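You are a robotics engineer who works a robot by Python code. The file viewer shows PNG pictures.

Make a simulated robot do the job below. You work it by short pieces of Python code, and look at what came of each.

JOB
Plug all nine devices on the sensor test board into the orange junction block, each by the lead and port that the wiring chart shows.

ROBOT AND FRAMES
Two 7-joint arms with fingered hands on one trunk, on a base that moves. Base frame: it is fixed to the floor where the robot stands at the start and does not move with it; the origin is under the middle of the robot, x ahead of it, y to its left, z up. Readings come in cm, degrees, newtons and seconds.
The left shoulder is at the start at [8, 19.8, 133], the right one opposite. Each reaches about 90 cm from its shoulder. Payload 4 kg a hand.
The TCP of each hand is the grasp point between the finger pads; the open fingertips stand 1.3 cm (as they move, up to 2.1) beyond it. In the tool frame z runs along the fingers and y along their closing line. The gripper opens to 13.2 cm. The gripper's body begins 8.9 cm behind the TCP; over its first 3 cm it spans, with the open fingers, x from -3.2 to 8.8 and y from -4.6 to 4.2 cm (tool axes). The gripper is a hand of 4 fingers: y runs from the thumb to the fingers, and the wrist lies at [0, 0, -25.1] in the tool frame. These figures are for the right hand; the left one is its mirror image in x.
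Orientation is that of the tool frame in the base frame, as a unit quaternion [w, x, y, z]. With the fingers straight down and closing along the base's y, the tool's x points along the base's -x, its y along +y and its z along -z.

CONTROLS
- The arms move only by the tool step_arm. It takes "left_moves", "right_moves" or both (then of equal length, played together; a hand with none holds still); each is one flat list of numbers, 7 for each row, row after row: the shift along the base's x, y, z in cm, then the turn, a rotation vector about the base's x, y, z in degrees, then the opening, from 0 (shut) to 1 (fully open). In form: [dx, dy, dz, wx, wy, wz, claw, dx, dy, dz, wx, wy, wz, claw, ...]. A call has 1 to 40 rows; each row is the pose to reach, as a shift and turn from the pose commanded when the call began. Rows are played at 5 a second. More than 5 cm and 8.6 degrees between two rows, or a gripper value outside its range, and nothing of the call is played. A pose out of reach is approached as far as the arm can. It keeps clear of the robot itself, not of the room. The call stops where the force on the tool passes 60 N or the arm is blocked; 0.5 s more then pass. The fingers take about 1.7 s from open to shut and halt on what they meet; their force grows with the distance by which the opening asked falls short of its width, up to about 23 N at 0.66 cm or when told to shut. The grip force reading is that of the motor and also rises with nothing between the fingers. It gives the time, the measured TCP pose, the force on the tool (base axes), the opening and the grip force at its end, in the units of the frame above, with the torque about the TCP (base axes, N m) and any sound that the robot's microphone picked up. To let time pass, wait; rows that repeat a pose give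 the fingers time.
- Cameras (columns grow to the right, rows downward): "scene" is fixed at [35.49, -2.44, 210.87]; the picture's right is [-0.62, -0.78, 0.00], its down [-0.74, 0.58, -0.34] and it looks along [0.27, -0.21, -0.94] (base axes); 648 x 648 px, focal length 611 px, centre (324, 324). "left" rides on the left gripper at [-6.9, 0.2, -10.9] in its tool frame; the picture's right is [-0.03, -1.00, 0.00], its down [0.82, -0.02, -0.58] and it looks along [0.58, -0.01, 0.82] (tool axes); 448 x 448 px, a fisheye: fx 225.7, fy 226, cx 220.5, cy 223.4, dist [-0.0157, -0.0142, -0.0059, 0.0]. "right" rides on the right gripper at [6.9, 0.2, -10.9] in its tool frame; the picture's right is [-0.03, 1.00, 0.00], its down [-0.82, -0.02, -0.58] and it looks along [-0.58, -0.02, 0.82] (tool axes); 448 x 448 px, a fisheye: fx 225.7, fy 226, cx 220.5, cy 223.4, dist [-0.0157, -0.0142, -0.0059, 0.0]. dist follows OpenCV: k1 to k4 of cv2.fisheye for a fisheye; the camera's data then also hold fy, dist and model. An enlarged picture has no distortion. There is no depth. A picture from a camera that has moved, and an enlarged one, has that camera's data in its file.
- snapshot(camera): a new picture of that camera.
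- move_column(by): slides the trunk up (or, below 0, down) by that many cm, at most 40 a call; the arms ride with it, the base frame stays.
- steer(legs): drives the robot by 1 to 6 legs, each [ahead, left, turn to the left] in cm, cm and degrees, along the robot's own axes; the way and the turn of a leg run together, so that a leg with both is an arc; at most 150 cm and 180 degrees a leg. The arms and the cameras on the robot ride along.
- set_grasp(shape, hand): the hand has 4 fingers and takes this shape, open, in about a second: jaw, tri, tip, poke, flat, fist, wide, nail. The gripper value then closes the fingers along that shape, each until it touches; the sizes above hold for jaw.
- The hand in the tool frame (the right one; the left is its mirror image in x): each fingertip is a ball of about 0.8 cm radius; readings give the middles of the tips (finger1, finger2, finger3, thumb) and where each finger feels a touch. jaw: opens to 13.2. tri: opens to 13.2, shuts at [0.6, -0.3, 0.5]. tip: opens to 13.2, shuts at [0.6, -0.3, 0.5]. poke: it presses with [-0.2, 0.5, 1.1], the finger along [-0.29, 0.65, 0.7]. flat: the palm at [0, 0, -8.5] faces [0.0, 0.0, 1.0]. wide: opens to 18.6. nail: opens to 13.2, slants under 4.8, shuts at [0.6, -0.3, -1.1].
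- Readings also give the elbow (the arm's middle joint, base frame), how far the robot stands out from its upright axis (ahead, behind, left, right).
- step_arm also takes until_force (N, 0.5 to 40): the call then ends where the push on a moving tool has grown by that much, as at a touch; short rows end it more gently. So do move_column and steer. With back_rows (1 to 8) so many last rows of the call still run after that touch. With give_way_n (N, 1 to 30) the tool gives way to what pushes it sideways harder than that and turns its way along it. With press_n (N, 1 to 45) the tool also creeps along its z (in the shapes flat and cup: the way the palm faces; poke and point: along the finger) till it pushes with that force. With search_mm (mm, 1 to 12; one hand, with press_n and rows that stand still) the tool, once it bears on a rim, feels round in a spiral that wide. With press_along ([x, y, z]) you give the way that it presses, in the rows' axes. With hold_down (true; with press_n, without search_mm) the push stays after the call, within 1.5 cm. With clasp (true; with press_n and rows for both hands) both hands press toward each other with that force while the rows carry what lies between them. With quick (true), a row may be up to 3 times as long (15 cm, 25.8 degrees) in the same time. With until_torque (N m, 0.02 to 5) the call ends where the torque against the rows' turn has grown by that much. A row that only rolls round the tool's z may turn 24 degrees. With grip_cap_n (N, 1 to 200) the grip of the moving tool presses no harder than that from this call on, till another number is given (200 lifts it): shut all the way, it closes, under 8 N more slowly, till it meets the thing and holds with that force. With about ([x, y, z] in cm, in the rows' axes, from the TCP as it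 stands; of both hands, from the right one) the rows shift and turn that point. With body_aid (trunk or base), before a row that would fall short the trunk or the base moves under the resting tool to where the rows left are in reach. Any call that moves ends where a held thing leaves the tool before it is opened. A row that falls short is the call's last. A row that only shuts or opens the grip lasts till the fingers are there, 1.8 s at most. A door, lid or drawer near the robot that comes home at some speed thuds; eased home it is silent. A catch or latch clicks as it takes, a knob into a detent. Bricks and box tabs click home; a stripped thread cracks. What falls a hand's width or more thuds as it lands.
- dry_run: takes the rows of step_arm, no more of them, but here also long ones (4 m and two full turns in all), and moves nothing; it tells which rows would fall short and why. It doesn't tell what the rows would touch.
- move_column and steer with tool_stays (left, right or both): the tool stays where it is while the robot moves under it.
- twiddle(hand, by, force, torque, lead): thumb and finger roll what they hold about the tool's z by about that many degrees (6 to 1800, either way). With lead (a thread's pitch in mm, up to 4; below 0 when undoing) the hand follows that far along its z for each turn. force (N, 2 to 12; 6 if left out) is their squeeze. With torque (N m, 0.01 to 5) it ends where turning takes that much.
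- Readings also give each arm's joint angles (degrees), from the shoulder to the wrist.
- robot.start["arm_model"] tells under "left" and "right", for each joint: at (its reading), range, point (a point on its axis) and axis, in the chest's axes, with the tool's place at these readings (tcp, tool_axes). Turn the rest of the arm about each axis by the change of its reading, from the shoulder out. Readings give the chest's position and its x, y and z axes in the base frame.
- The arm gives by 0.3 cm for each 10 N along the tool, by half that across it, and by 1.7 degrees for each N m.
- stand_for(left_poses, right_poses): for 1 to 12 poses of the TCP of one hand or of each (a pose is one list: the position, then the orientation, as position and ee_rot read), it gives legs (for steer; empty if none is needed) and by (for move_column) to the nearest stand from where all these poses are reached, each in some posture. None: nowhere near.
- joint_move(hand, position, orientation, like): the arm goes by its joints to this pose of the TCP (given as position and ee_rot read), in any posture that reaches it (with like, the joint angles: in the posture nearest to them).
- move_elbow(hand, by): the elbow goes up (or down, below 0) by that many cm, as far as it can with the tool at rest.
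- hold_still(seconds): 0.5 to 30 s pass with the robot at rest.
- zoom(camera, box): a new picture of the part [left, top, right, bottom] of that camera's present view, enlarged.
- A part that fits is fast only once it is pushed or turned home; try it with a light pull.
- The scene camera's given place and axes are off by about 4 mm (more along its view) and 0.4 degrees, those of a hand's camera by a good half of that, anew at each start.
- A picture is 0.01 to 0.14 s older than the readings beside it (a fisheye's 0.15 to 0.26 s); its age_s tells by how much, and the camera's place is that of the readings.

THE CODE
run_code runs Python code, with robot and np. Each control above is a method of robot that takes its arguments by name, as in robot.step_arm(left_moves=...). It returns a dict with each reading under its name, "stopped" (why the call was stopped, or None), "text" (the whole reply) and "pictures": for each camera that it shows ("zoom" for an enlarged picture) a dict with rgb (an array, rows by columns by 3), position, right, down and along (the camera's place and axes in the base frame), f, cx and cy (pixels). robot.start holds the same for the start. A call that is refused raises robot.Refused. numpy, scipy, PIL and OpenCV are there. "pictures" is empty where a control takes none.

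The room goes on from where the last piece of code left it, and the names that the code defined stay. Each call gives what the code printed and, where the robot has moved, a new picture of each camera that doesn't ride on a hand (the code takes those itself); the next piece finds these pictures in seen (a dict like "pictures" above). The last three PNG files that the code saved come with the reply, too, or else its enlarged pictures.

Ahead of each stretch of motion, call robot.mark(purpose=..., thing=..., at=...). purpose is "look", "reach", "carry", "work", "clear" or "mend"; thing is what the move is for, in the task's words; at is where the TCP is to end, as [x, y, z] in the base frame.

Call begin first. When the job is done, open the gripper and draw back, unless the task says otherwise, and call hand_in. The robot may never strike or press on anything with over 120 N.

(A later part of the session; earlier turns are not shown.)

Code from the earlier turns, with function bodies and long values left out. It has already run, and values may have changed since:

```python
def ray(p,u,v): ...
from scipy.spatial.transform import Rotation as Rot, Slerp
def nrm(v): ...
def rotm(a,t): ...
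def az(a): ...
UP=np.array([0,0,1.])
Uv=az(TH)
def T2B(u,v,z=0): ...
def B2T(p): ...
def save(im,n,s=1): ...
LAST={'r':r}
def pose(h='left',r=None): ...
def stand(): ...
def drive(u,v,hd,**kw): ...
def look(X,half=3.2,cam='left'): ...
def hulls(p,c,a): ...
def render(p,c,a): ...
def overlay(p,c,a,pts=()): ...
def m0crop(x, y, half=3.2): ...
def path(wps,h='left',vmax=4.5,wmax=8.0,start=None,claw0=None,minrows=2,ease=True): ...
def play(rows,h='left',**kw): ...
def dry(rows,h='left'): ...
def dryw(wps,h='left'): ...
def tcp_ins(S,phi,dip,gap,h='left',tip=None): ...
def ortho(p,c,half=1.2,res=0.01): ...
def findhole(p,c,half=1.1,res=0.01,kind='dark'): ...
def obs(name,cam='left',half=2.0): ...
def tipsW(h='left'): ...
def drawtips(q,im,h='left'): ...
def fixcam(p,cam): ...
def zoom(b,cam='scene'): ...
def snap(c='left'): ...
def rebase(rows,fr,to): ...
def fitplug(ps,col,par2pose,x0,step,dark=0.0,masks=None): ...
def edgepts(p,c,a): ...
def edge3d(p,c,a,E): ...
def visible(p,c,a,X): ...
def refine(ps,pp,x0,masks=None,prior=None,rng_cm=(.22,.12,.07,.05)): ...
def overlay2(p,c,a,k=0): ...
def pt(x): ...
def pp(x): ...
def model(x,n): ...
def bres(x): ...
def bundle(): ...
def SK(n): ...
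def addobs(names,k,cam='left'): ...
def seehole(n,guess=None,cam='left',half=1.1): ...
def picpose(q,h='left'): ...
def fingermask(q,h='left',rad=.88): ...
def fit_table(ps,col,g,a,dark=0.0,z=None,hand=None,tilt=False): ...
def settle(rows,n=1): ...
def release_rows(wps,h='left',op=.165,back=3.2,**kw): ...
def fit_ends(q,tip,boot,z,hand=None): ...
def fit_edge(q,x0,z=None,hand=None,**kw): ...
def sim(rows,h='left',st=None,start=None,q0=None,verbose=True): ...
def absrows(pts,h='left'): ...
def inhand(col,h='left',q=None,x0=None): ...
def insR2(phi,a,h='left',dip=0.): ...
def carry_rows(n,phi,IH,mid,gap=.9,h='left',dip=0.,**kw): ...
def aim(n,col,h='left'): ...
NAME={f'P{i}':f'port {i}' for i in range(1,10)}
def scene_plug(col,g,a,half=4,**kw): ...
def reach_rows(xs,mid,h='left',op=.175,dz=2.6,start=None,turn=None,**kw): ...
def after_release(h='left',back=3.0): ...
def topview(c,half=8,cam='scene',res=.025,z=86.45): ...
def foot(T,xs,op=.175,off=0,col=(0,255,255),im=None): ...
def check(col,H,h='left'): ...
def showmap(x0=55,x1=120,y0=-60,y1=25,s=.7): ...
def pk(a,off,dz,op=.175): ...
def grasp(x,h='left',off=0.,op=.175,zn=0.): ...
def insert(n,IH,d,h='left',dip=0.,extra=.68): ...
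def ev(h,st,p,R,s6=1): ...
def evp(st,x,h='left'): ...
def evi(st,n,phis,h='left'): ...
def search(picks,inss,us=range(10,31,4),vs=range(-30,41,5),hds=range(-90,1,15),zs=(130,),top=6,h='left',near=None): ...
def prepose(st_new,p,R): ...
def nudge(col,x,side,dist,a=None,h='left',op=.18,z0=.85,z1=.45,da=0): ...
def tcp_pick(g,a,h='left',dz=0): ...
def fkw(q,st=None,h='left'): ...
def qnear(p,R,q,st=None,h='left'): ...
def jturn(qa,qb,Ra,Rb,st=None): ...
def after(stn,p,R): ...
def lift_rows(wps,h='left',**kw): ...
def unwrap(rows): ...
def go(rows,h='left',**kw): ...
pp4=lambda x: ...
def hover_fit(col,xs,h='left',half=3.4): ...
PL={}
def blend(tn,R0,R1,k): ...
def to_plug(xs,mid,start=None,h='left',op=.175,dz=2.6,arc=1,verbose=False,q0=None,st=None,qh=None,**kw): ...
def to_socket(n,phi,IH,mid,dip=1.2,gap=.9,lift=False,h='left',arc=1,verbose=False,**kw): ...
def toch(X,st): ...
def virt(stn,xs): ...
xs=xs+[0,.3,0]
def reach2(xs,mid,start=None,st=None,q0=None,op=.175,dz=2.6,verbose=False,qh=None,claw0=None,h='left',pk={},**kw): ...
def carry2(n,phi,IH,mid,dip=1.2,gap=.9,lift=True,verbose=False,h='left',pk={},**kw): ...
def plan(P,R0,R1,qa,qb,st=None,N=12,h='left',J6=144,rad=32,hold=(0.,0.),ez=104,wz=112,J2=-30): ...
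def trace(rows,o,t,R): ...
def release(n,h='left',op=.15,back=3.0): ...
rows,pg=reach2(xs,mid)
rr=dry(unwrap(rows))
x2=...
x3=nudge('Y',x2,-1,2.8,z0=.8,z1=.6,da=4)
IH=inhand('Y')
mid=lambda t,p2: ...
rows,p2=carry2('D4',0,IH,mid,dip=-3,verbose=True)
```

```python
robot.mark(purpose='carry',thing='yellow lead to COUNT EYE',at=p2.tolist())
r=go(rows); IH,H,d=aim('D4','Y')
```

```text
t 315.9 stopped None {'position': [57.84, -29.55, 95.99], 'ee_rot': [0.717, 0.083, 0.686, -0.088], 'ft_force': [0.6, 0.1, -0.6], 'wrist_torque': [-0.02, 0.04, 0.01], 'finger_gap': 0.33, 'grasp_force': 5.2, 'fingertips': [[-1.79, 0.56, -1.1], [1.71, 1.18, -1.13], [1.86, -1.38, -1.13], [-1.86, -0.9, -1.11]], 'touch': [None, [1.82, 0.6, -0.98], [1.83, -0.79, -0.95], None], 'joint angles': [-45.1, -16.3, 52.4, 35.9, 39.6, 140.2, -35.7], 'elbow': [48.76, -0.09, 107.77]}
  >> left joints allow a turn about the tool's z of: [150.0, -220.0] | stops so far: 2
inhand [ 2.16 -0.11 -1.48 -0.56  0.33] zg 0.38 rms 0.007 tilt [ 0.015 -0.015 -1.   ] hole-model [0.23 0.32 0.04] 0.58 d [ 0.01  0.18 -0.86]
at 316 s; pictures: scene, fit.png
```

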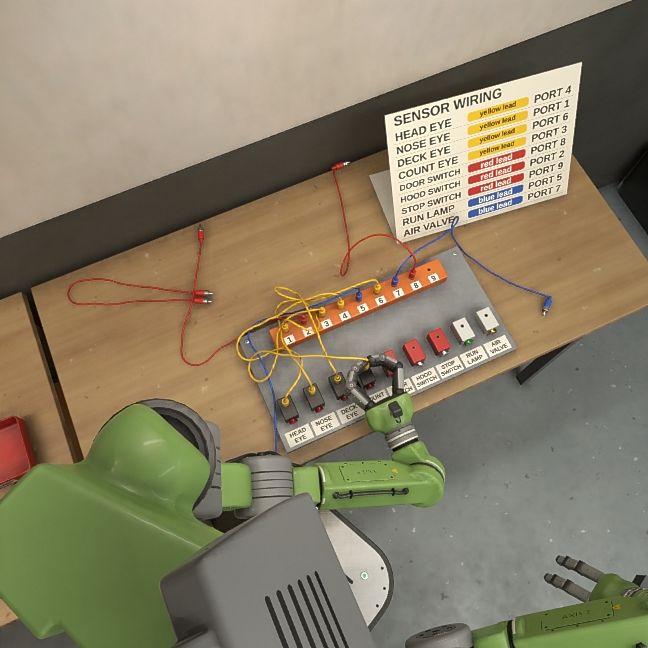

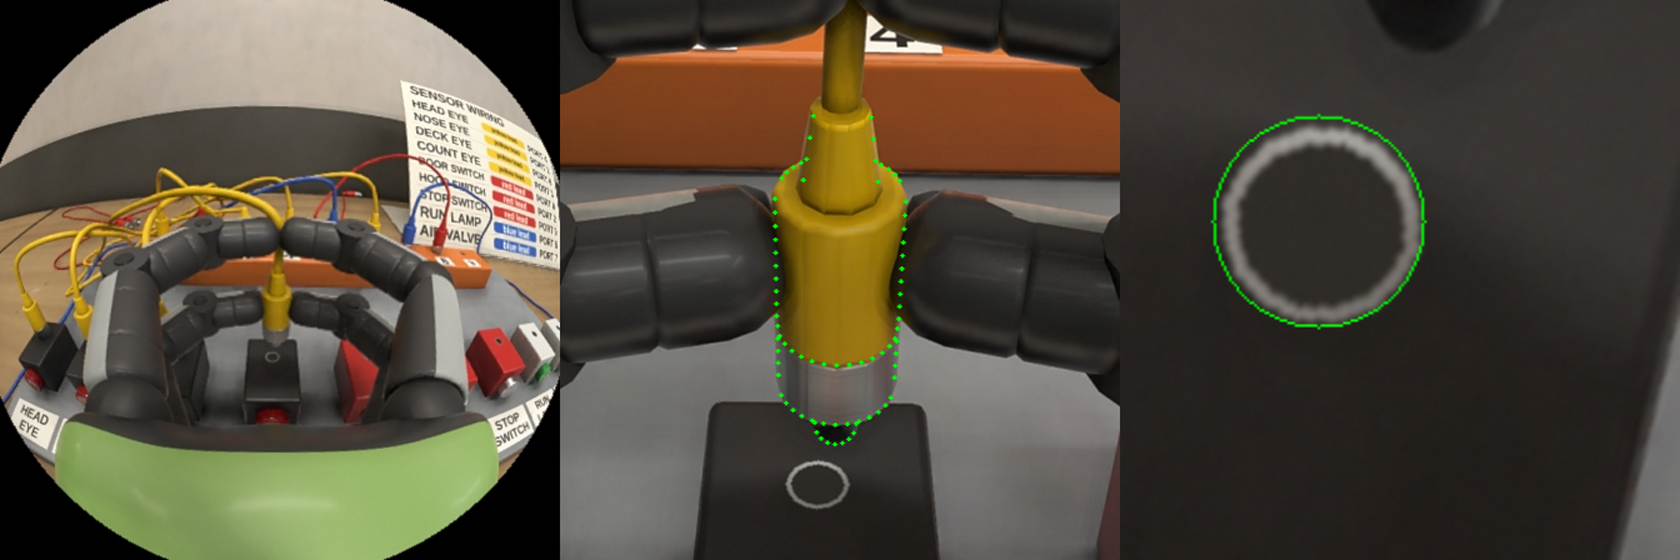

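```python
def insert(n,IH,d,h='left',dip=0.,extra=.68,F=19):
    t,R=pose(h); aw=IH['aW']; w=np.cross(aw,-UP)*.8; Rn=Rot.from_rotvec(w).as_matrix()@R
    dp=np.degrees(-np.arcsin(Rn[2,2]))
    if dp<dip-.3: Rn=rotm(nrm(np.cross(Rn[:,2],-UP)),np.radians(dip-.3-dp))@Rn
    sh=R@IH['tip']-Rn@IH['tip']; w=np.degrees(Rot.from_matrix(Rn@R.T).as_rotvec()); gap=-d[2]; dx=sh+[d[0],d[1],0]
    robot.mark(purpose='work',thing='plug into '+NAME[n],at=(t+dx-[0,0,gap+.95]).tolist())
    zs=[max(gap-.55,0)]+list(np.arange(gap-.3,gap+1.0,.17))
    r=play([[*(dx-[0,0,z]),*w,0] for z in zs],h,until_force=4,grip_cap_n=10)
    dep=t[2]+sh[2]-gap-r[h+'_position'][2]; print('depth',round(dep,2))
    if 'snap' in r['text']: return True
    if dep<.17: return False
    L=1.05-dep+extra; r=play([[0,0,-z,0,0,0,0] for z in np.linspace(.05,L,7)],h,until_force=F,grip_cap_n=22)
    print('depth',round(t[2]+sh[2]-gap-r[h+'_position'][2],2))
    return 'snap' in r['text']
ok=insert('D4',IH,d,dip=-4); print(ok); I=check('Y',H); showmap(42,115,-65,20,.7)
```

```text
t 318.8 stopped stopped in row 9 (left hand): the force on the tool changed by as much as was asked; the commanded pose now lies on the row's line, as far along as the tool got {'position': [57.83, -29.55, 94.59], 'ee_rot': [0.713, 0.087, 0.691, -0.084], 'ft_force': [1.1, 0.4, -1.3], 'wrist_torque': [-0.04, -0.04, -0.02], 'finger_gap': 0.21, 'grasp_force': 10.4, 'fingertips': [[-1.79, 0.46, -1.07], [1.71, 1.18, -1.13], [1.79, -1.42, -1.29], [-1.92, -0.77, -1.13]], 'touch': [None, [1.76, 0.62, -0.97], [1.75, -0.69, -1.11], None], 'joint angles': [-45.1, -14.7, 50.1, 35.0, 41.5, 139.4, -33.6], 'elbow': [48.6, -0.45, 107.65]}
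  >> left joints allow a turn about the tool's z of: [150.0, -210.0] | stops so far: 2 | stopped in row 9 (left hand): the force on the tool changed by as much as was asked; the commanded pose now lies on the row's line, as far along as the tool got
depth 0.53
t 320.8 stopped stopped in row 7 (left hand): the force on the tool changed by as much as was asked; the commanded pose now lies on the row's line, as far along as the tool got {'position': [57.78, -29.7, 94.24], 'ee_rot': [0.712, 0.088, 0.691, -0.086], 'ft_force': [0.3, 1.9, 4.7], 'wrist_torque': [0.06, 0.06, -0.02], 'finger_gap': 0.07, 'grasp_force': 21.8, 'fingertips': [[-1.82, 0.34, -1.2], [1.78, 1.17, -1.19], [1.81, -1.21, -1.15], [-1.92, -0.53, -1.22]], 'touch': [None, [1.85, 0.63, -1.08], [1.84, -0.77, -1.08], None], 'joint angles': [-45.2, -14.1, 49.3, 34.8, 41.8, 139.2, -33.1], 'elbow': [48.74, -0.4, 107.1]}
  >> left joints allow a turn about the tool's z of: [150.0, -210.0] | stops so far: 2 | stopped in row 7 (left hand): the force on the tool changed by as much as was asked; the commanded pose now lies on the row's line, as far along as the tool got
depth 0.88
False
after [ 2.15 -0.09 -0.86  2.11  0.49] tip-hole [ 0.1  -0.16 -0.87] [ 0.024  0.038 -0.999]
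at 321 s; pictures: scene, fit.png, map.png
```

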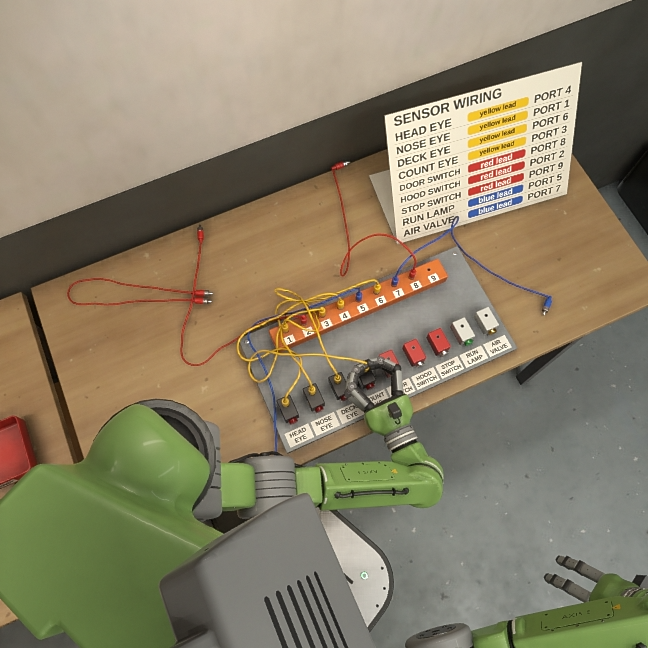

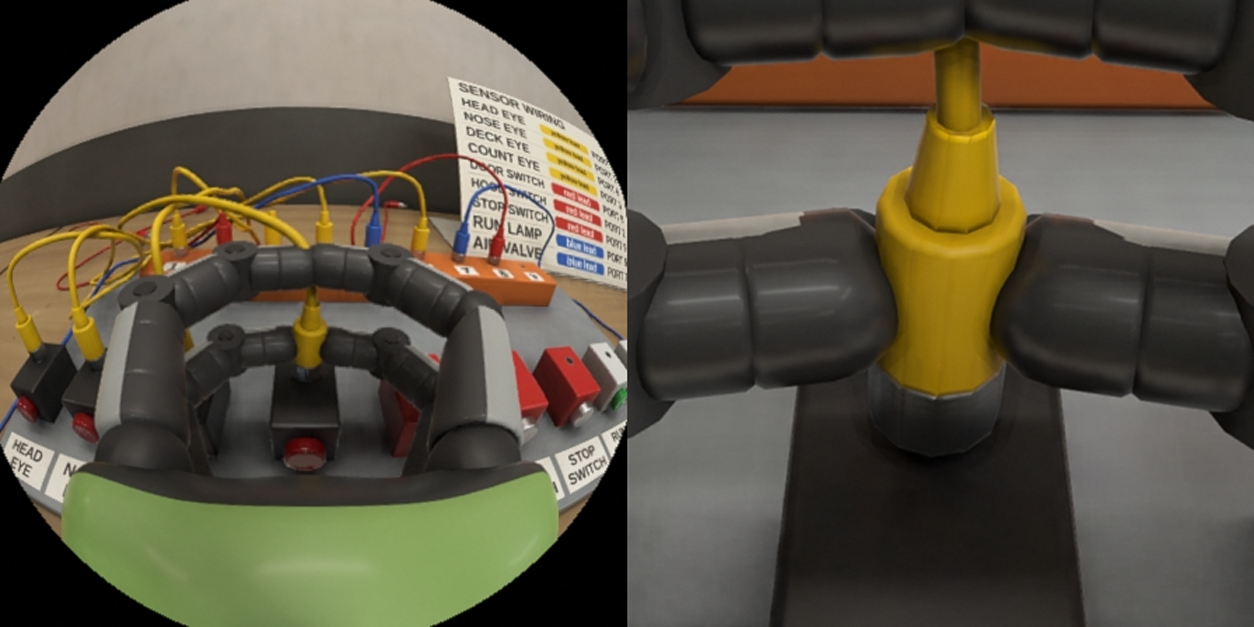

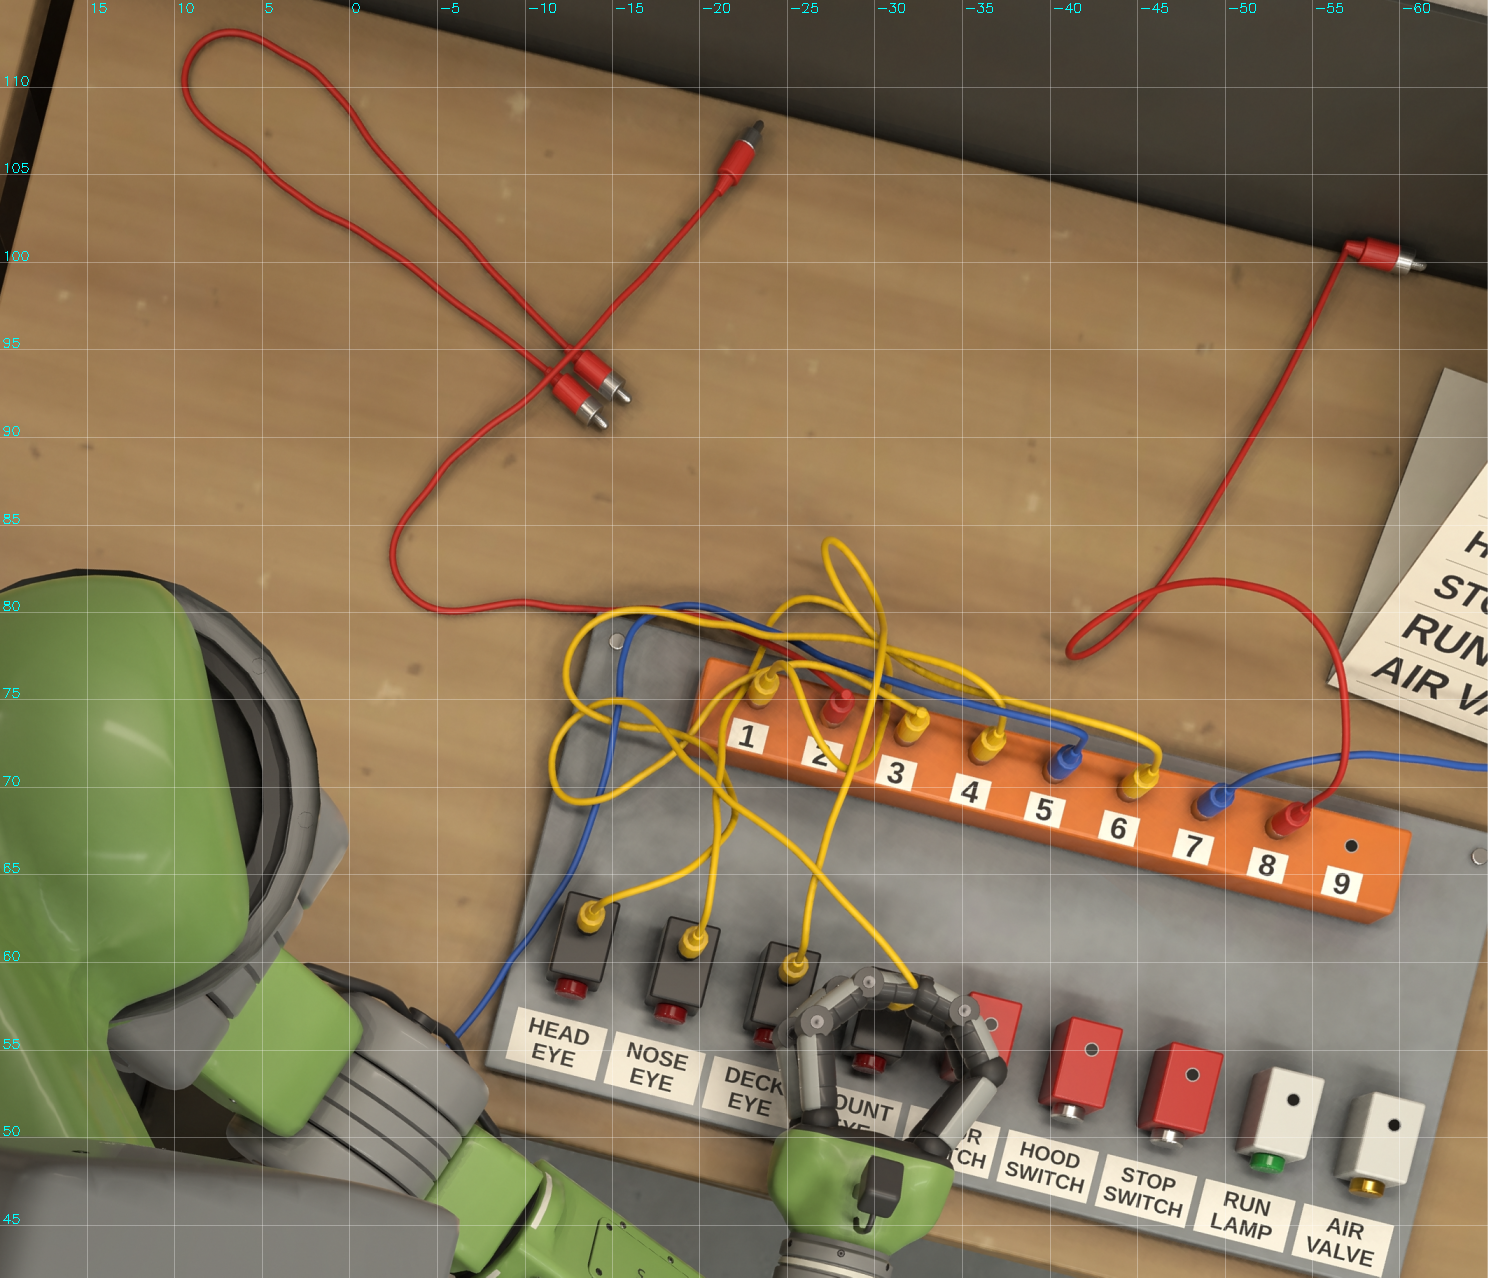

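```python
r=play([[.04*min(1,i/2),.3*min(1,i/2),-z,0,0,0,0] for i,z in enumerate(np.linspace(.03,.95,7),1)],until_force=19,grip_cap_n=22); I=check('Y',H)
```

```text
t 323.0 stopped stopped in row 7 (left hand): the force on the tool changed by as much as was asked; the commanded pose now lies on the row's line, as far along as the tool got {'position': [57.69, -29.6, 94.24], 'ee_rot': [0.713, 0.085, 0.69, -0.092], 'ft_force': [0.3, 2.0, 5.2], 'wrist_torque': [0.04, 0.01, -0.01], 'finger_gap': 0.04, 'grasp_force': 22.0, 'fingertips': [[-1.82, 0.34, -1.2], [1.78, 1.06, -1.13], [1.81, -1.21, -1.15], [-1.92, -0.53, -1.22]], 'touch': [None, [1.87, 0.63, -0.96], [1.88, -0.71, -1.04], None], 'joint angles': [-45.4, -14.1, 49.0, 34.9, 41.6, 139.3, -32.4], 'elbow': [48.74, -0.4, 107.1]}
  >> left joints allow a turn about the tool's z of: [150.0, -210.0] | stops so far: 2 | stopped in row 7 (left hand): the force on the tool changed by as much as was asked; the commanded pose now lies on the row's line, as far along as the tool got
after [ 2.12 -0.09  0.04  1.43  0.56] tip-hole [ 0.11 -0.26 -0.9 ] [ 0.039  0.009 -0.999]
at 323 s; pictures: scene, fit.png
```

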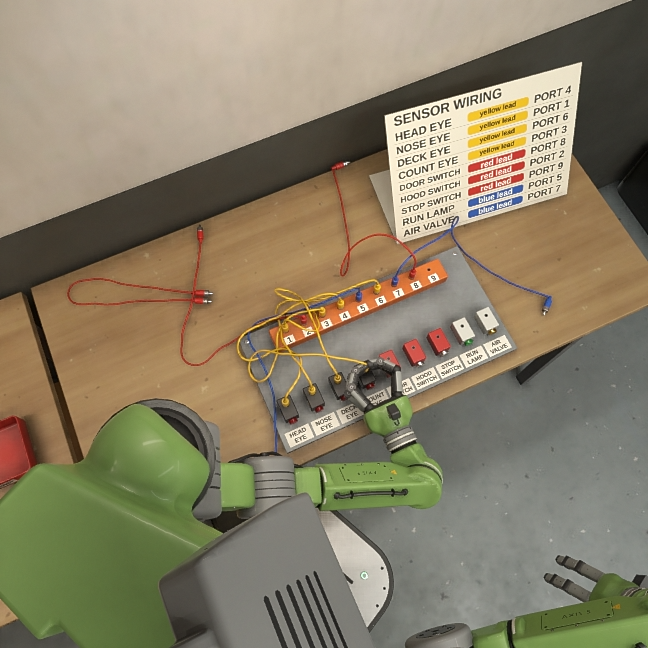

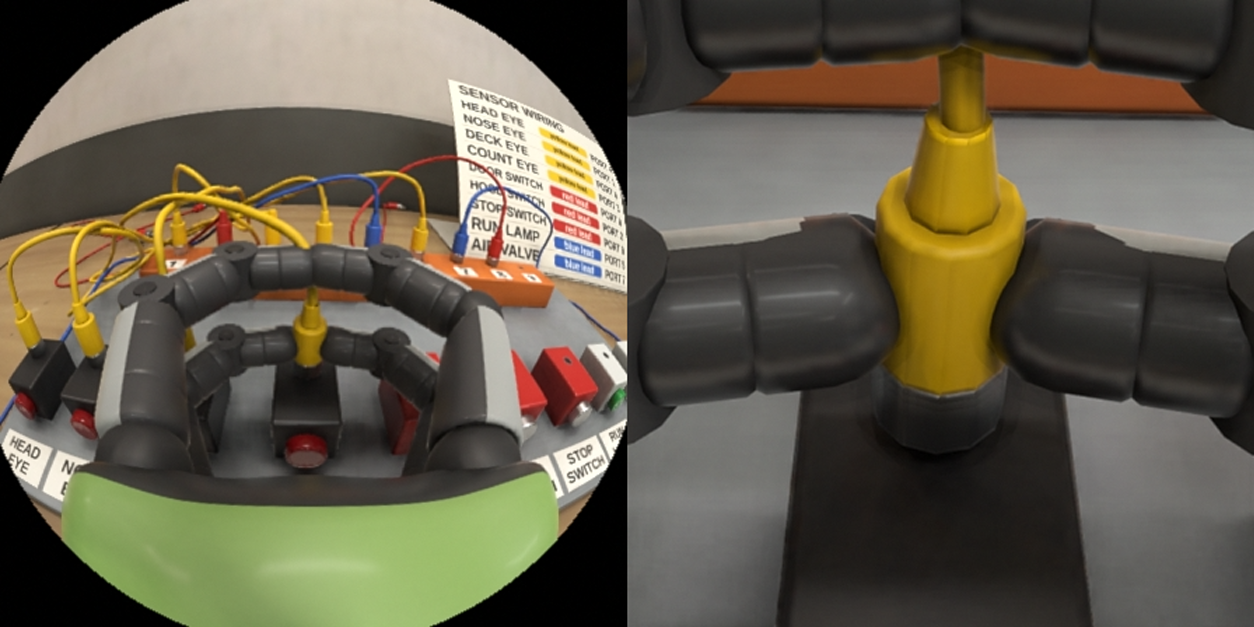

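```python
r=play([[x,y,0,0,0,0,0] for x,y in ((.03,.1),(.06,.2),(.1,.28),(.12,.33),(.12,.33),(.12,.33))],press_n=20,press_along=[0,0,-1],grip_cap_n=22); I=check('Y',H); print(H)
```

```text
t 324.4 stopped None {'position': [57.63, -29.43, 94.02], 'ee_rot': [0.713, 0.084, 0.689, -0.097], 'ft_force': [1.1, -0.4, 20.0], 'mean force': [0.64, -0.34, 19.6], 'wrist_torque': [-0.04, 0.18, 0.0], 'finger_gap': 0.04, 'grasp_force': 22.1, 'fingertips': [[-1.82, 0.34, -1.2], [1.78, 1.06, -1.13], [1.83, -1.2, -1.09], [-1.92, -0.53, -1.22]], 'touch': [None, [1.88, 0.63, -0.91], [1.9, -0.68, -0.99], None], 'joint angles': [-45.4, -13.9, 48.4, 34.9, 41.7, 139.0, -31.3], 'elbow': [48.65, -0.6, 107.19]}
  >> left joints allow a turn about the tool's z of: [150.0, -210.0] | stops so far: 2
after [ 2.05 -0.11  1.87  0.38  0.57] tip-hole [-0.   -0.15 -0.88] [ 0.065 -0.024 -0.998]
[ 57.30950619 -29.32273227  90.25      ]
at 324 s; pictures: scene, fit.png
```

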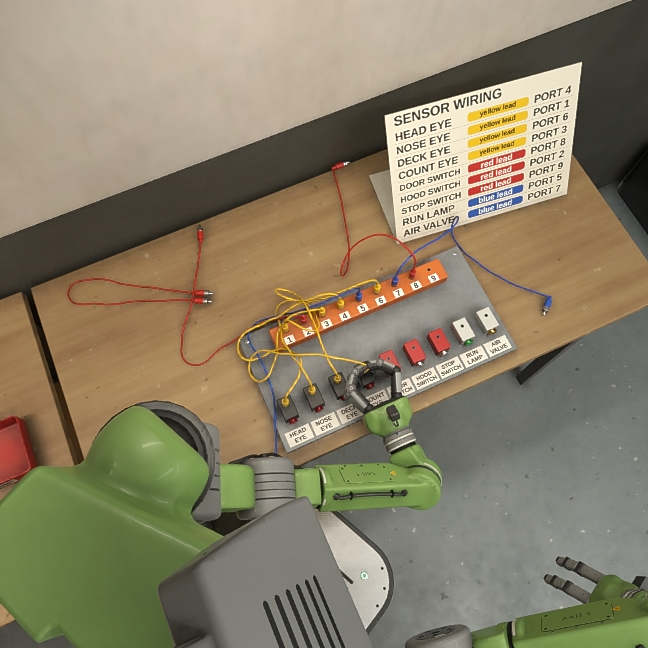

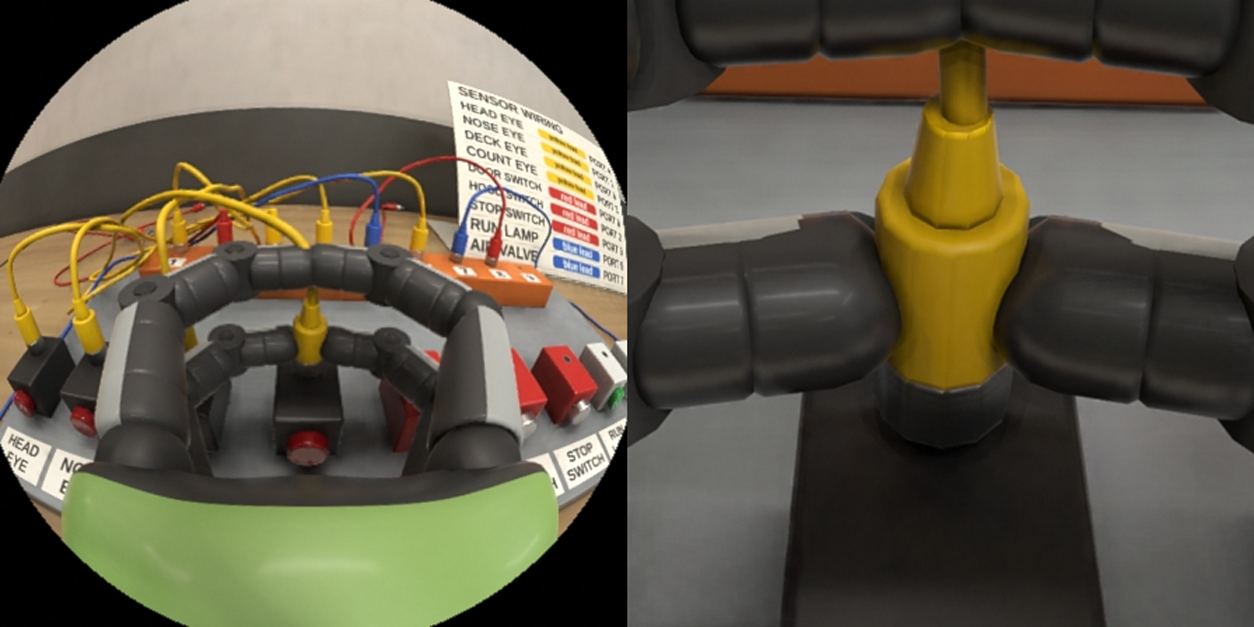

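```python
r=play([[x,y,0,0,0,0,0] for x,y in ((.08,0),(.16,-.02),(.24,-.03),(.3,-.04),(.3,-.04),(.3,-.04))],press_n=23,press_along=[0,0,-1],grip_cap_n=22); I=check('Y',H)
```

```text
t 325.8 stopped None {'position': [57.9, -29.49, 93.64], 'ee_rot': [0.712, 0.083, 0.69, -0.096], 'ft_force': [-1.2, -1.3, 19.3], 'mean force': [-0.52, -0.25, 17.74], 'wrist_torque': [-0.03, 0.21, 0.06], 'finger_gap': 0.04, 'grasp_force': 22.6, 'fingertips': [[-1.82, 0.34, -1.2], [1.8, 1.01, -1.25], [1.75, -1.25, -1.24], [-1.92, -0.53, -1.22]], 'touch': [None, [1.89, 0.64, -1.03], [1.96, -0.82, -1.03], None], 'joint angles': [-45.0, -13.4, 47.5, 34.8, 42.6, 138.0, -30.1], 'elbow': [48.55, -0.35, 107.13]}
  >> left joints allow a turn about the tool's z of: [150.0, -210.0] | heard: snap | stops so far: 2
after [ 2.04 -0.11 -4.02 -0.08  0.56] tip-hole [-0.09 -0.21 -1.3 ] [-0.037 -0.007 -0.999]
at 326 s; pictures: scene, fit.png
```

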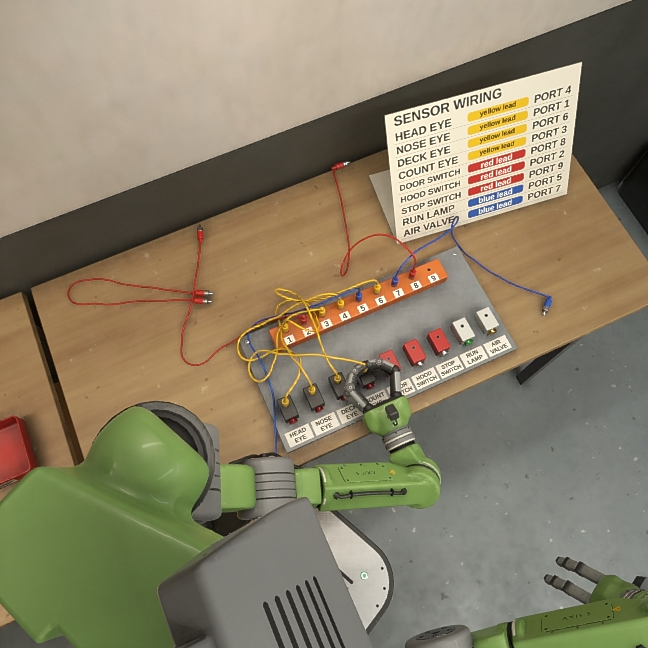

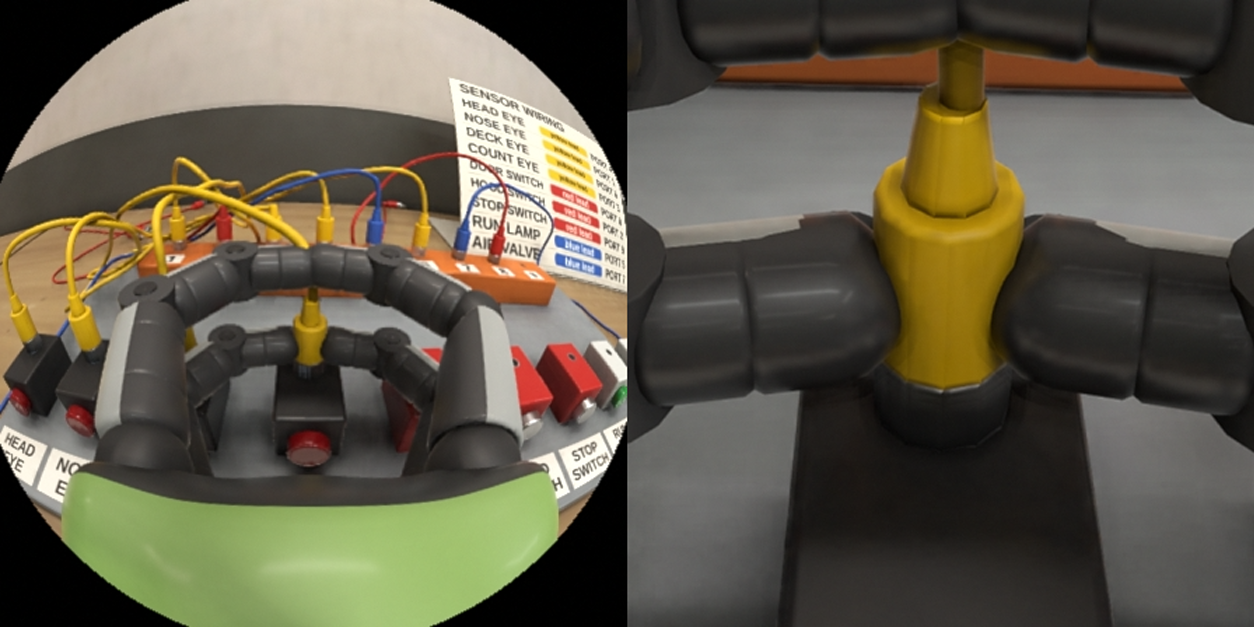

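```python
q=robot.snapshot(camera='right')['pictures']['right']; save(q['rgb'],'r',1.6); ql=look([54,-5,86],8,'left'); save(ql['rgb'],'l',1.6)
```

```text
at 326 s; pictures: r.png, l.png
```

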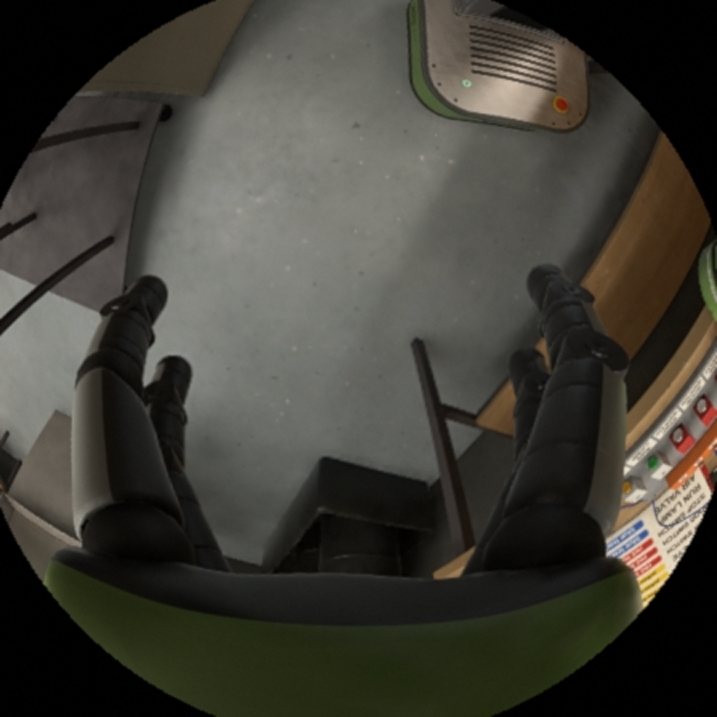

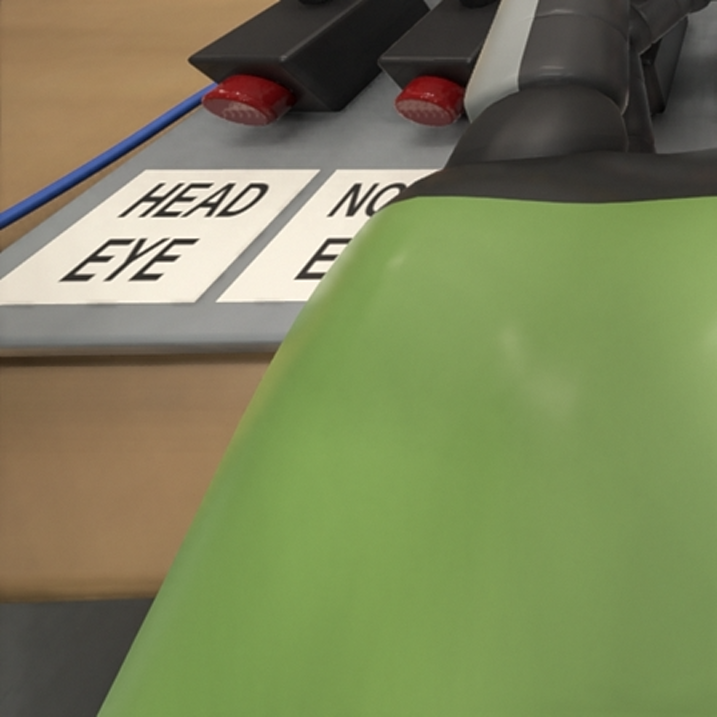

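```python
s=snap('left'); save(s['rgb'][240:400,0:120],'l',6); 
try:
    ql=look([53,-2,86],7,'left'); save(ql['rgb'],'l2',1.6)
except Exception as e: print(e)
```

```text
at 326 s; pictures: l.png, l2.png
```

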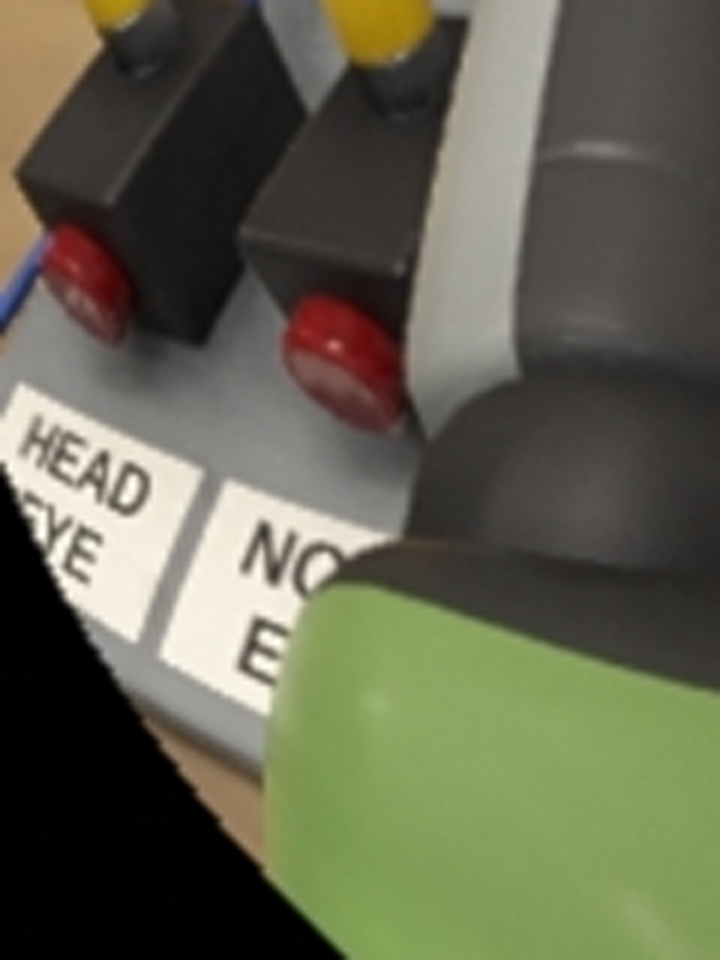

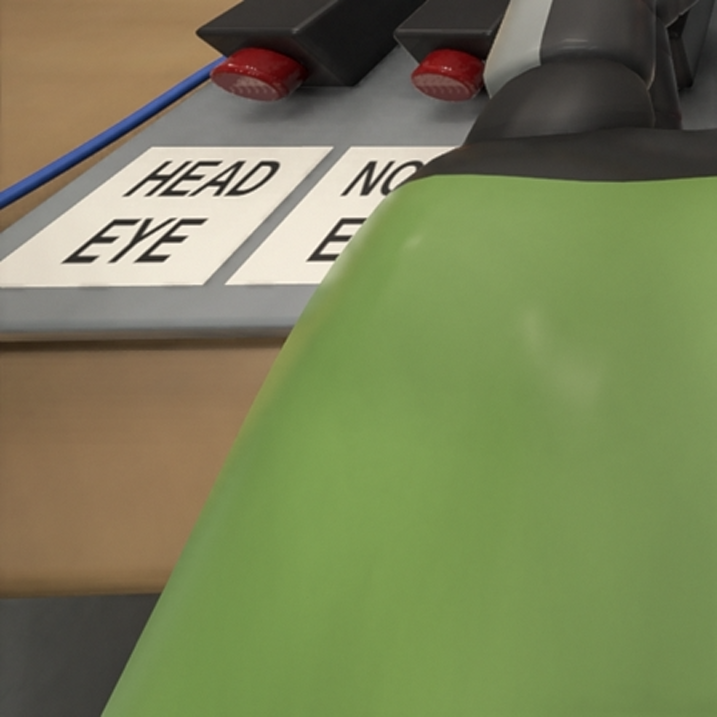

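```python
xR1,im=scene_plug('R',[105.6,-22.1],-30); PL['R1a']=xR1; print(xR1,B2T(xR1[:2]))
x3a=np.r_[T2B(101,-3)[:2],-40.]
search([PL['R1a'],PL['R2a'],x3a],[('D5',[-3,0]),('D6',[0,5]),('D7',[0,5]),('P9',[10,15])],us=range(26,34,1),vs=range(-6,12,2),hds=range(-92,-67,6),zs=(135,132),top=10)
```

```text
[105.16211309 -21.58069778 -31.58492534] [107.27207587   4.18309514]
(np.float64(9.9), (30, 10, -92, 132), [19, 23, 34], [(10, 0), (21, 5), (31, 0), (10, 10)])
(np.float64(9.8), (30, 8, -86, 132), [19, 26, 34], [(11, 0), (20, 5), (29, 0), (10, 10)])
(np.float64(9.3), (29, 8, -86, 132), [16, 27, 36], [(9, 0), (23, 5), (29, 0), (10, 10)])
(np.float64(9.1), (30, 6, -80, 132), [19, 26, 34], [(12, 0), (20, 5), (27, 0), (9, 10)])
(np.float64(9.0), (29, 6, -80, 132), [16, 27, 36], [(10, 0), (21, 5), (27, 5), (9, 10)])
(np.float64(8.9), (31, 6, -80, 132), [23, 26, 34], [(9, -3), (18, 0), (28, 0), (9, 10)])
(np.float64(8.5), (28, 6, -80, 132), [12, 30, 32], [(9, 0), (21, 5), (28, 5), (9, 10)])
(np.float64(8.5), (31, 4, -74, 132), [22, 26, 34], [(9, -3), (17, 5), (25, 0), (8, 10)])
(np.float64(8.5), (32, 4, -74, 132), [26, 26, 34], [(8, -3), (16, 0), (25, 0), (8, 10)])
(np.float64(8.4), (30, 4, -74, 132), [19, 26, 34], [(12, 0), (20, 5), (25, 5), (8, 10)])
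at 326 s; pictures: 1104_zoom.png
```

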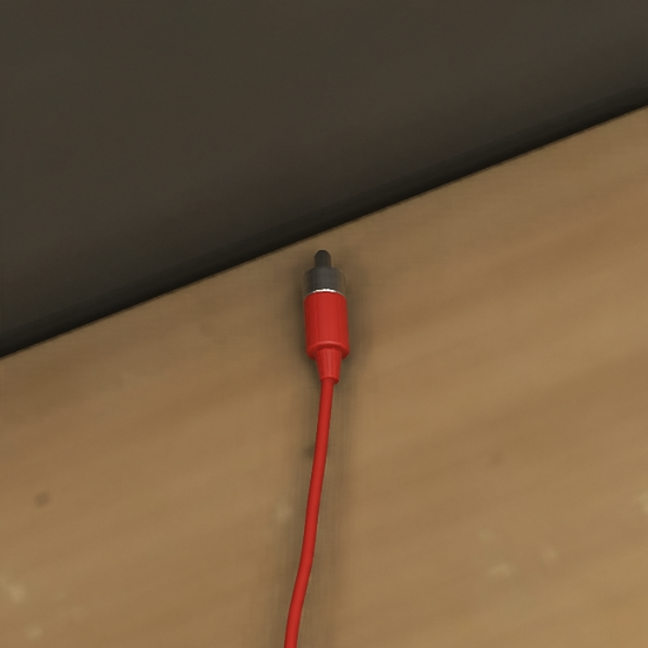

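```python
s=snap('scene'); W=np.array([96.14,-24.67,88.38])+25.1*np.array([-.0,.0,1])+25.1*np.r_[np.sin(np.radians(1))*az(45)[:2],0]
for px in ((200,166),(210,163),(222,166),(232,176),(188,178)):
    o,dd=ray(s,*px); c=o+dd*((W-o)@dd); print(px,(c-W).round(1),round(np.linalg.norm(c-W),1))
PITCH=.5
stN=(30,7,-80,135.3); xs=PL['R1a']+[0,.4,0]; xv=virt(stN,xs); print(B2T(xv[:2]),evp(stN,xs))
s0=after_release()
mid=lambda t,pg:[t+[.2,-1.2,6.5],T2B(66.5,-17,106),T2B(79,-13,107),T2B(91,2,103),pg+[-5,-1.5,7],pg+[-1,0,2]]
rows,pg=reach2(xv,mid,start=s0,verbose=True,claw0=.15)
```

```text
(200, 166) [ 4.  -0.9  3. ] 5.1
(210, 163) [ 3.4 -2.7  3. ] 5.3
(222, 166) [ 1.9 -4.2  2.4] 5.2
(232, 176) [-0.2 -4.7  1.2] 4.9
(188, 178) [3.8 2.  2.2] 4.8
[106.47543508  17.98375852] 15.390696252227428
sim n 26 wrist radius min 37.2 dist 44.2 58.6 margin 17.2 step 11.4 J2min -20.0 J6 118.0 147.0 end [ 63.  27.  29.  39. 140. 118.  35.]
[ 60.4 -15. ] 96.7 low [ 60. -15.] 92.0 wrist [ 35. -15.] 96.0 r 37.0 [-50. -15.  56.  30.  36. 147. -38.]
[ 60.8 -15.8] 100.8 low [ 60. -16.] 96.0 wrist [ 36. -15.] 100.0 r 38.0 [-49. -20.  64.  33.  35. 145. -39.]
[ 62.5 -16.8] 103.7 low [ 62. -18.] 99.0 wrist [ 38. -18.] 104.0 r 39.0 [-45. -18.  66.  36.  35. 145. -37.]
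[ 64.8 -17. ] 105.3 low [ 64. -19.] 101.0 wrist [ 40. -20.] 107.0 r 41.0 [-41. -17.  66.  39.  37. 144. -34.]
[ 67.6 -16.6] 106.1 low [ 62. -14.] 102.0 wrist [ 43. -21.] 109.0 r 41.0 [-36. -16.  68.  39.  39. 144. -30.]
[ 70.5 -15.9] 106.6 low [ 65. -14.] 102.0 wrist [ 47. -22.] 111.0 r 42.0 [-31. -15.  68.  41.  42. 143. -27.]
[ 73.6 -14.9] 106.8 low [ 67. -14.] 103.0 wrist [ 51. -23.] 112.0 r 43.0 [-26. -14.  68.  43.  45. 143. -23.]
[ 76.5 -13.9] 106.9 low [ 70. -14.] 103.0 wrist [ 54. -23.] 114.0 r 43.0 [-20. -12.  67.  45.  49. 142. -20.]
[ 79.3 -12.9] 107.0 low [ 73. -14.] 103.0 wrist [ 58. -23.] 116.0 r 44.0 [-15. -10.  65.  47.  52. 142. -17.]
[ 81.6 -11.4] 106.8 low [ 75. -13.] 104.0 wrist [ 62. -23.] 117.0 r 44.0 [-10.  -9.  68.  46.  57. 141. -13.]
[83.6 -9.4] 106.4 low [ 77. -12.] 103.0 wrist [ 65. -22.] 119.0 r 44.0 [ -6. -10.  70.  46.  61. 141.  -8.]
[85.4 -7. ] 105.8 low [ 80. -11.] 103.0 wrist [ 69. -20.] 120.0 r 43.0 [ -1. -11.  72.  47.  65. 141.  -5.]
[87.1 -4.3] 105.0 low [82. -9.] 103.0 wrist [ 72. -17.] 120.0 r 43.0 [  5. -13.  73.  49.  70. 141.  -2.]
[88.7 -1.6] 104.2 low [84. -7.] 103.0 wrist [ 75. -15.] 121.0 r 42.0 [ 11. -14.  73.  51.  74. 141.   1.]
[90.3  1. ] 103.4 low [86. -5.] 103.0 wrist [ 79. -12.] 122.0 r 42.0 [ 17. -13.  72.  53.  79. 141.   4.]
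[91.9  3.4] 102.5 low [93.  2.] 102.0 wrist [82. -8.] 122.0 r 42.0 [ 23. -12.  70.  55.  84. 141.   6.]
[93.4  5.8] 101.6 low [95.  4.] 101.0 wrist [85. -5.] 122.0 r 43.0 [ 29. -11.  71.  53.  91. 140.  10.]
[94.8  8.3] 100.5 low [96.  7.] 100.0 wrist [88. -1.] 123.0 r 43.0 [ 35.  -9.  70.  53.  97. 139.  12.]
[96.2 10.7] 99.3 low [98. 10.] 99.0 wrist [91.  3.] 122.0 r 44.0 [ 42.  -6.  66.  53. 103. 139.  14.]
[97.5 13. ] 98.0 low [99. 12.] 98.0 wrist [94.  7.] 122.0 r 45.0 [ 48.  -2.  64.  50. 111. 137.  18.]
[99.  14.8] 96.5 low [101.  14.] 97.0 wrist [97. 10.] 121.0 r 47.0 [ 53.   3.  58.  49. 117. 136.  21.]
[100.5  16.4] 94.8 low [102.  16.] 95.0 wrist [100.  14.] 120.0 r 49.0 [ 58.   9.  52.  46. 125. 134.  25.]
[102.5  17.7] 92.2 low [104.  17.] 92.0 wrist [102.  17.] 117.0 r 52.0 [ 62.  18.  41.  44. 133. 129.  30.]
[103.9  18.3] 89.6 low [106.  18.] 90.0 wrist [104.  18.] 115.0 r 54.0 [ 63.  25.  30.  43. 137. 123.  33.]
[104.5  18.5] 88.4 low [106.  18.] 88.0 wrist [105.  18.] 113.0 r 54.0 [ 63.  27.  29.  39. 140. 118.  35.]
[104.5  18.5] 88.4 low [106.  18.] 88.0 wrist [105.  18.] 113.0 r 54.0 [ 63.  27.  29.  39. 140. 118.  35.]
at 326 s; pictures: none, as the robot has not moved
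```

```python
PITCH=0.
r=release('D4',back=4.2)
robot.mark(purpose='reach',thing='red lead for HOOD SWITCH',at=tcp_pick(xs[:2],xs[2],dz=2.6)[0].tolist())
r=drive(*stN[:3])
xh=xs-np.r_[.9*Uv[:2],0]
mid=lambda t,pg:[t+[.2,0,6.5],T2B(66.5,-24,106),T2B(79,-18,107),T2B(91,-7,103),pg+[-5,-1.5,7],pg+[-1,0,2]]
rows,pg=reach2(xh,mid,verbose=True); dry(unwrap(rows))
```

```text
t 327.2 stopped None {'position': [53.95, -28.28, 94.04], 'ee_rot': [0.712, 0.086, 0.691, -0.092], 'ft_force': [0.0, -0.4, -0.1], 'wrist_torque': [0.02, -0.06, 0.01], 'finger_gap': 2.08, 'grasp_force': 0.0, 'fingertips': [[-1.77, 1.77, -1.04], [1.79, 1.79, -1.05], [1.8, -1.72, -1.01], [-1.92, -1.84, -1.11]], 'joint angles': [-51.2, -11.4, 49.5, 30.3, 35.3, 150.8, -39.3], 'elbow': [46.95, -0.97, 107.75]}
  >> left joints allow a turn about the tool's z of: [140.0, -220.0] | stops so far: 2
t 329.0 stopped None {'position': [50.81, -39.76, 93.99], 'ee_rot': [0.712, 0.096, 0.688, -0.102], 'ft_force': [-0.2, 0.1, -0.3], 'wrist_torque': [0.05, 0.04, -0.02], 'finger_gap': 2.07, 'grasp_force': 0.1, 'fingertips': [[-1.77, 1.77, -1.04], [1.79, 1.79, -1.05], [1.8, -1.72, -1.01], [-1.92, -1.84, -1.11]], 'joint angles': [-51.2, -11.5, 49.6, 30.2, 35.2, 151.0, -39.4], 'elbow': [44.43, -12.36, 107.82]}
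  >> stops so far: 2
stand [ 29.6   7.2 -79.9 135.4] [46.8, 27.5, 30.8, 47.6]
sim n 26 wrist radius min 35.9 dist 41.6 58.0 margin 15.7 step 9.8 J2min -30.0 J6 120.0 148.0 end [ 63.  26.  28.  43. 139. 120.  35.]
[ 58.9 -26.5] 96.2 low [ 58. -27.] 92.0 wrist [ 34. -25.] 95.0 r 37.0 [-51. -15.  56.  28.  36. 148. -38.]
[ 59.1 -26.4] 100.4 low [ 58. -27.] 96.0 wrist [ 34. -24.] 99.0 r 36.0 [-51. -23.  63.  37.  34. 146. -40.]
[ 60.7 -25.9] 103.1 low [ 60. -27.] 99.0 wrist [ 36. -24.] 103.0 r 36.0 [-49. -27.  66.  44.  34. 145. -37.]
[ 63.1 -25.1] 104.8 low [ 62. -27.] 101.0 wrist [ 38. -25.] 105.0 r 36.0 [-45. -28.  67.  49.  34. 145. -35.]
[ 66.1 -24.1] 105.9 low [ 61. -21.] 102.0 wrist [ 41. -27.] 107.0 r 36.0 [-39. -30.  70.  51.  36. 144. -31.]
[ 68.7 -23.1] 106.3 low [ 63. -21.] 102.0 wrist [ 44. -28.] 109.0 r 36.0 [-34. -29.  70.  53.  38. 144. -27.]
[ 71.2 -22.1] 106.6 low [ 65. -21.] 102.0 wrist [ 47. -28.] 111.0 r 37.0 [-29. -28.  70.  55.  41. 144. -24.]
[ 73.8 -20.8] 106.8 low [ 68. -21.] 103.0 wrist [ 51. -29.] 113.0 r 37.0 [-24. -27.  70.  57.  43. 144. -21.]
[ 76.3 -19.5] 107.0 low [ 70. -20.] 103.0 wrist [ 54. -29.] 114.0 r 37.0 [-18. -26.  70.  59.  47. 144. -19.]
[ 78.7 -18.1] 106.9 low [ 73. -20.] 103.0 wrist [ 58. -29.] 116.0 r 38.0 [-13. -25.  70.  61.  50. 144. -16.]
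[ 81.  -16.7] 106.9 low [ 75. -19.] 104.0 wrist [ 62. -28.] 118.0 r 38.0 [ -7. -23.  69.  63.  53. 144. -14.]
[ 83.1 -15. ] 106.5 low [ 77. -19.] 104.0 wrist [ 65. -27.] 119.0 r 38.0 [ -2. -22.  71.  62.  58. 144. -10.]
[ 85.1 -13.1] 105.8 low [ 80. -17.] 103.0 wrist [ 69. -26.] 120.0 r 39.0 [  4. -22.  72.  62.  63. 144.  -7.]
[ 87.  -11.1] 105.0 low [ 82. -16.] 103.0 wrist [ 73. -24.] 121.0 r 39.0 [ 10. -20.  71.  62.  68. 144.  -4.]
[88.9 -9.2] 104.1 low [ 84. -15.] 103.0 wrist [ 76. -22.] 122.0 r 39.0 [ 16. -18.  69.  63.  73. 144.  -1.]
[90.7 -7.3] 103.2 low [ 87. -14.] 103.0 wrist [ 80. -19.] 122.0 r 40.0 [ 22. -17.  71.  61.  81. 142.   3.]
[92.5 -5.5] 102.2 low [94. -7.] 102.0 wrist [ 83. -17.] 123.0 r 41.0 [ 29. -15.  71.  59.  88. 141.   7.]
[94.2 -3.5] 101.0 low [95. -5.] 101.0 wrist [ 87. -14.] 123.0 r 42.0 [ 35. -11.  69.  58.  94. 140.  10.]
[95.8 -1.6] 99.6 low [97. -3.] 100.0 wrist [ 90. -10.] 122.0 r 43.0 [ 41.  -7.  64.  58. 100. 140.  12.]
[97.4  0.2] 98.1 low [99. -1.] 98.0 wrist [93. -7.] 122.0 r 45.0 [ 47.  -3.  61.  55. 108. 139.  16.]
[99.   1.7] 96.4 low [101.   1.] 96.0 wrist [96. -3.] 121.0 r 47.0 [ 52.   3.  54.  55. 115. 138.  19.]
[100.4   3.1] 94.7 low [102.   2.] 95.0 wrist [99.  1.] 120.0 r 49.0 [ 57.   9.  49.  51. 123. 136.  23.]
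[102.3   4.3] 92.2 low [104.   4.] 92.0 wrist [102.   4.] 117.0 r 51.0 [ 61.  17.  39.  48. 131. 131.  29.]
[103.8   5. ] 89.6 low [105.   4.] 90.0 wrist [104.   5.] 115.0 r 53.0 [ 62.  24.  29.  47. 136. 124.  32.]
[104.4   5.2] 88.4 low [106.   5.] 88.0 wrist [104.   5.] 113.0 r 54.0 [ 63.  26.  28.  43. 139. 120.  35.]
[104.4   5.2] 88.4 low [106.   5.] 88.0 wrist [104.   5.] 113.0 r 54.0 [ 63.  26.  28.  43. 139. 120.  35.]
dry 26 every row is in reach
left fingertips at the last pose, as now bent (base frame): [[100.2, -20.4, 89.6], [103.3, -22.3, 89.6], [105.2, -19.2, 89.6], [102.0, -17.3, 89.6]]
at 329 s; pictures: scene
```

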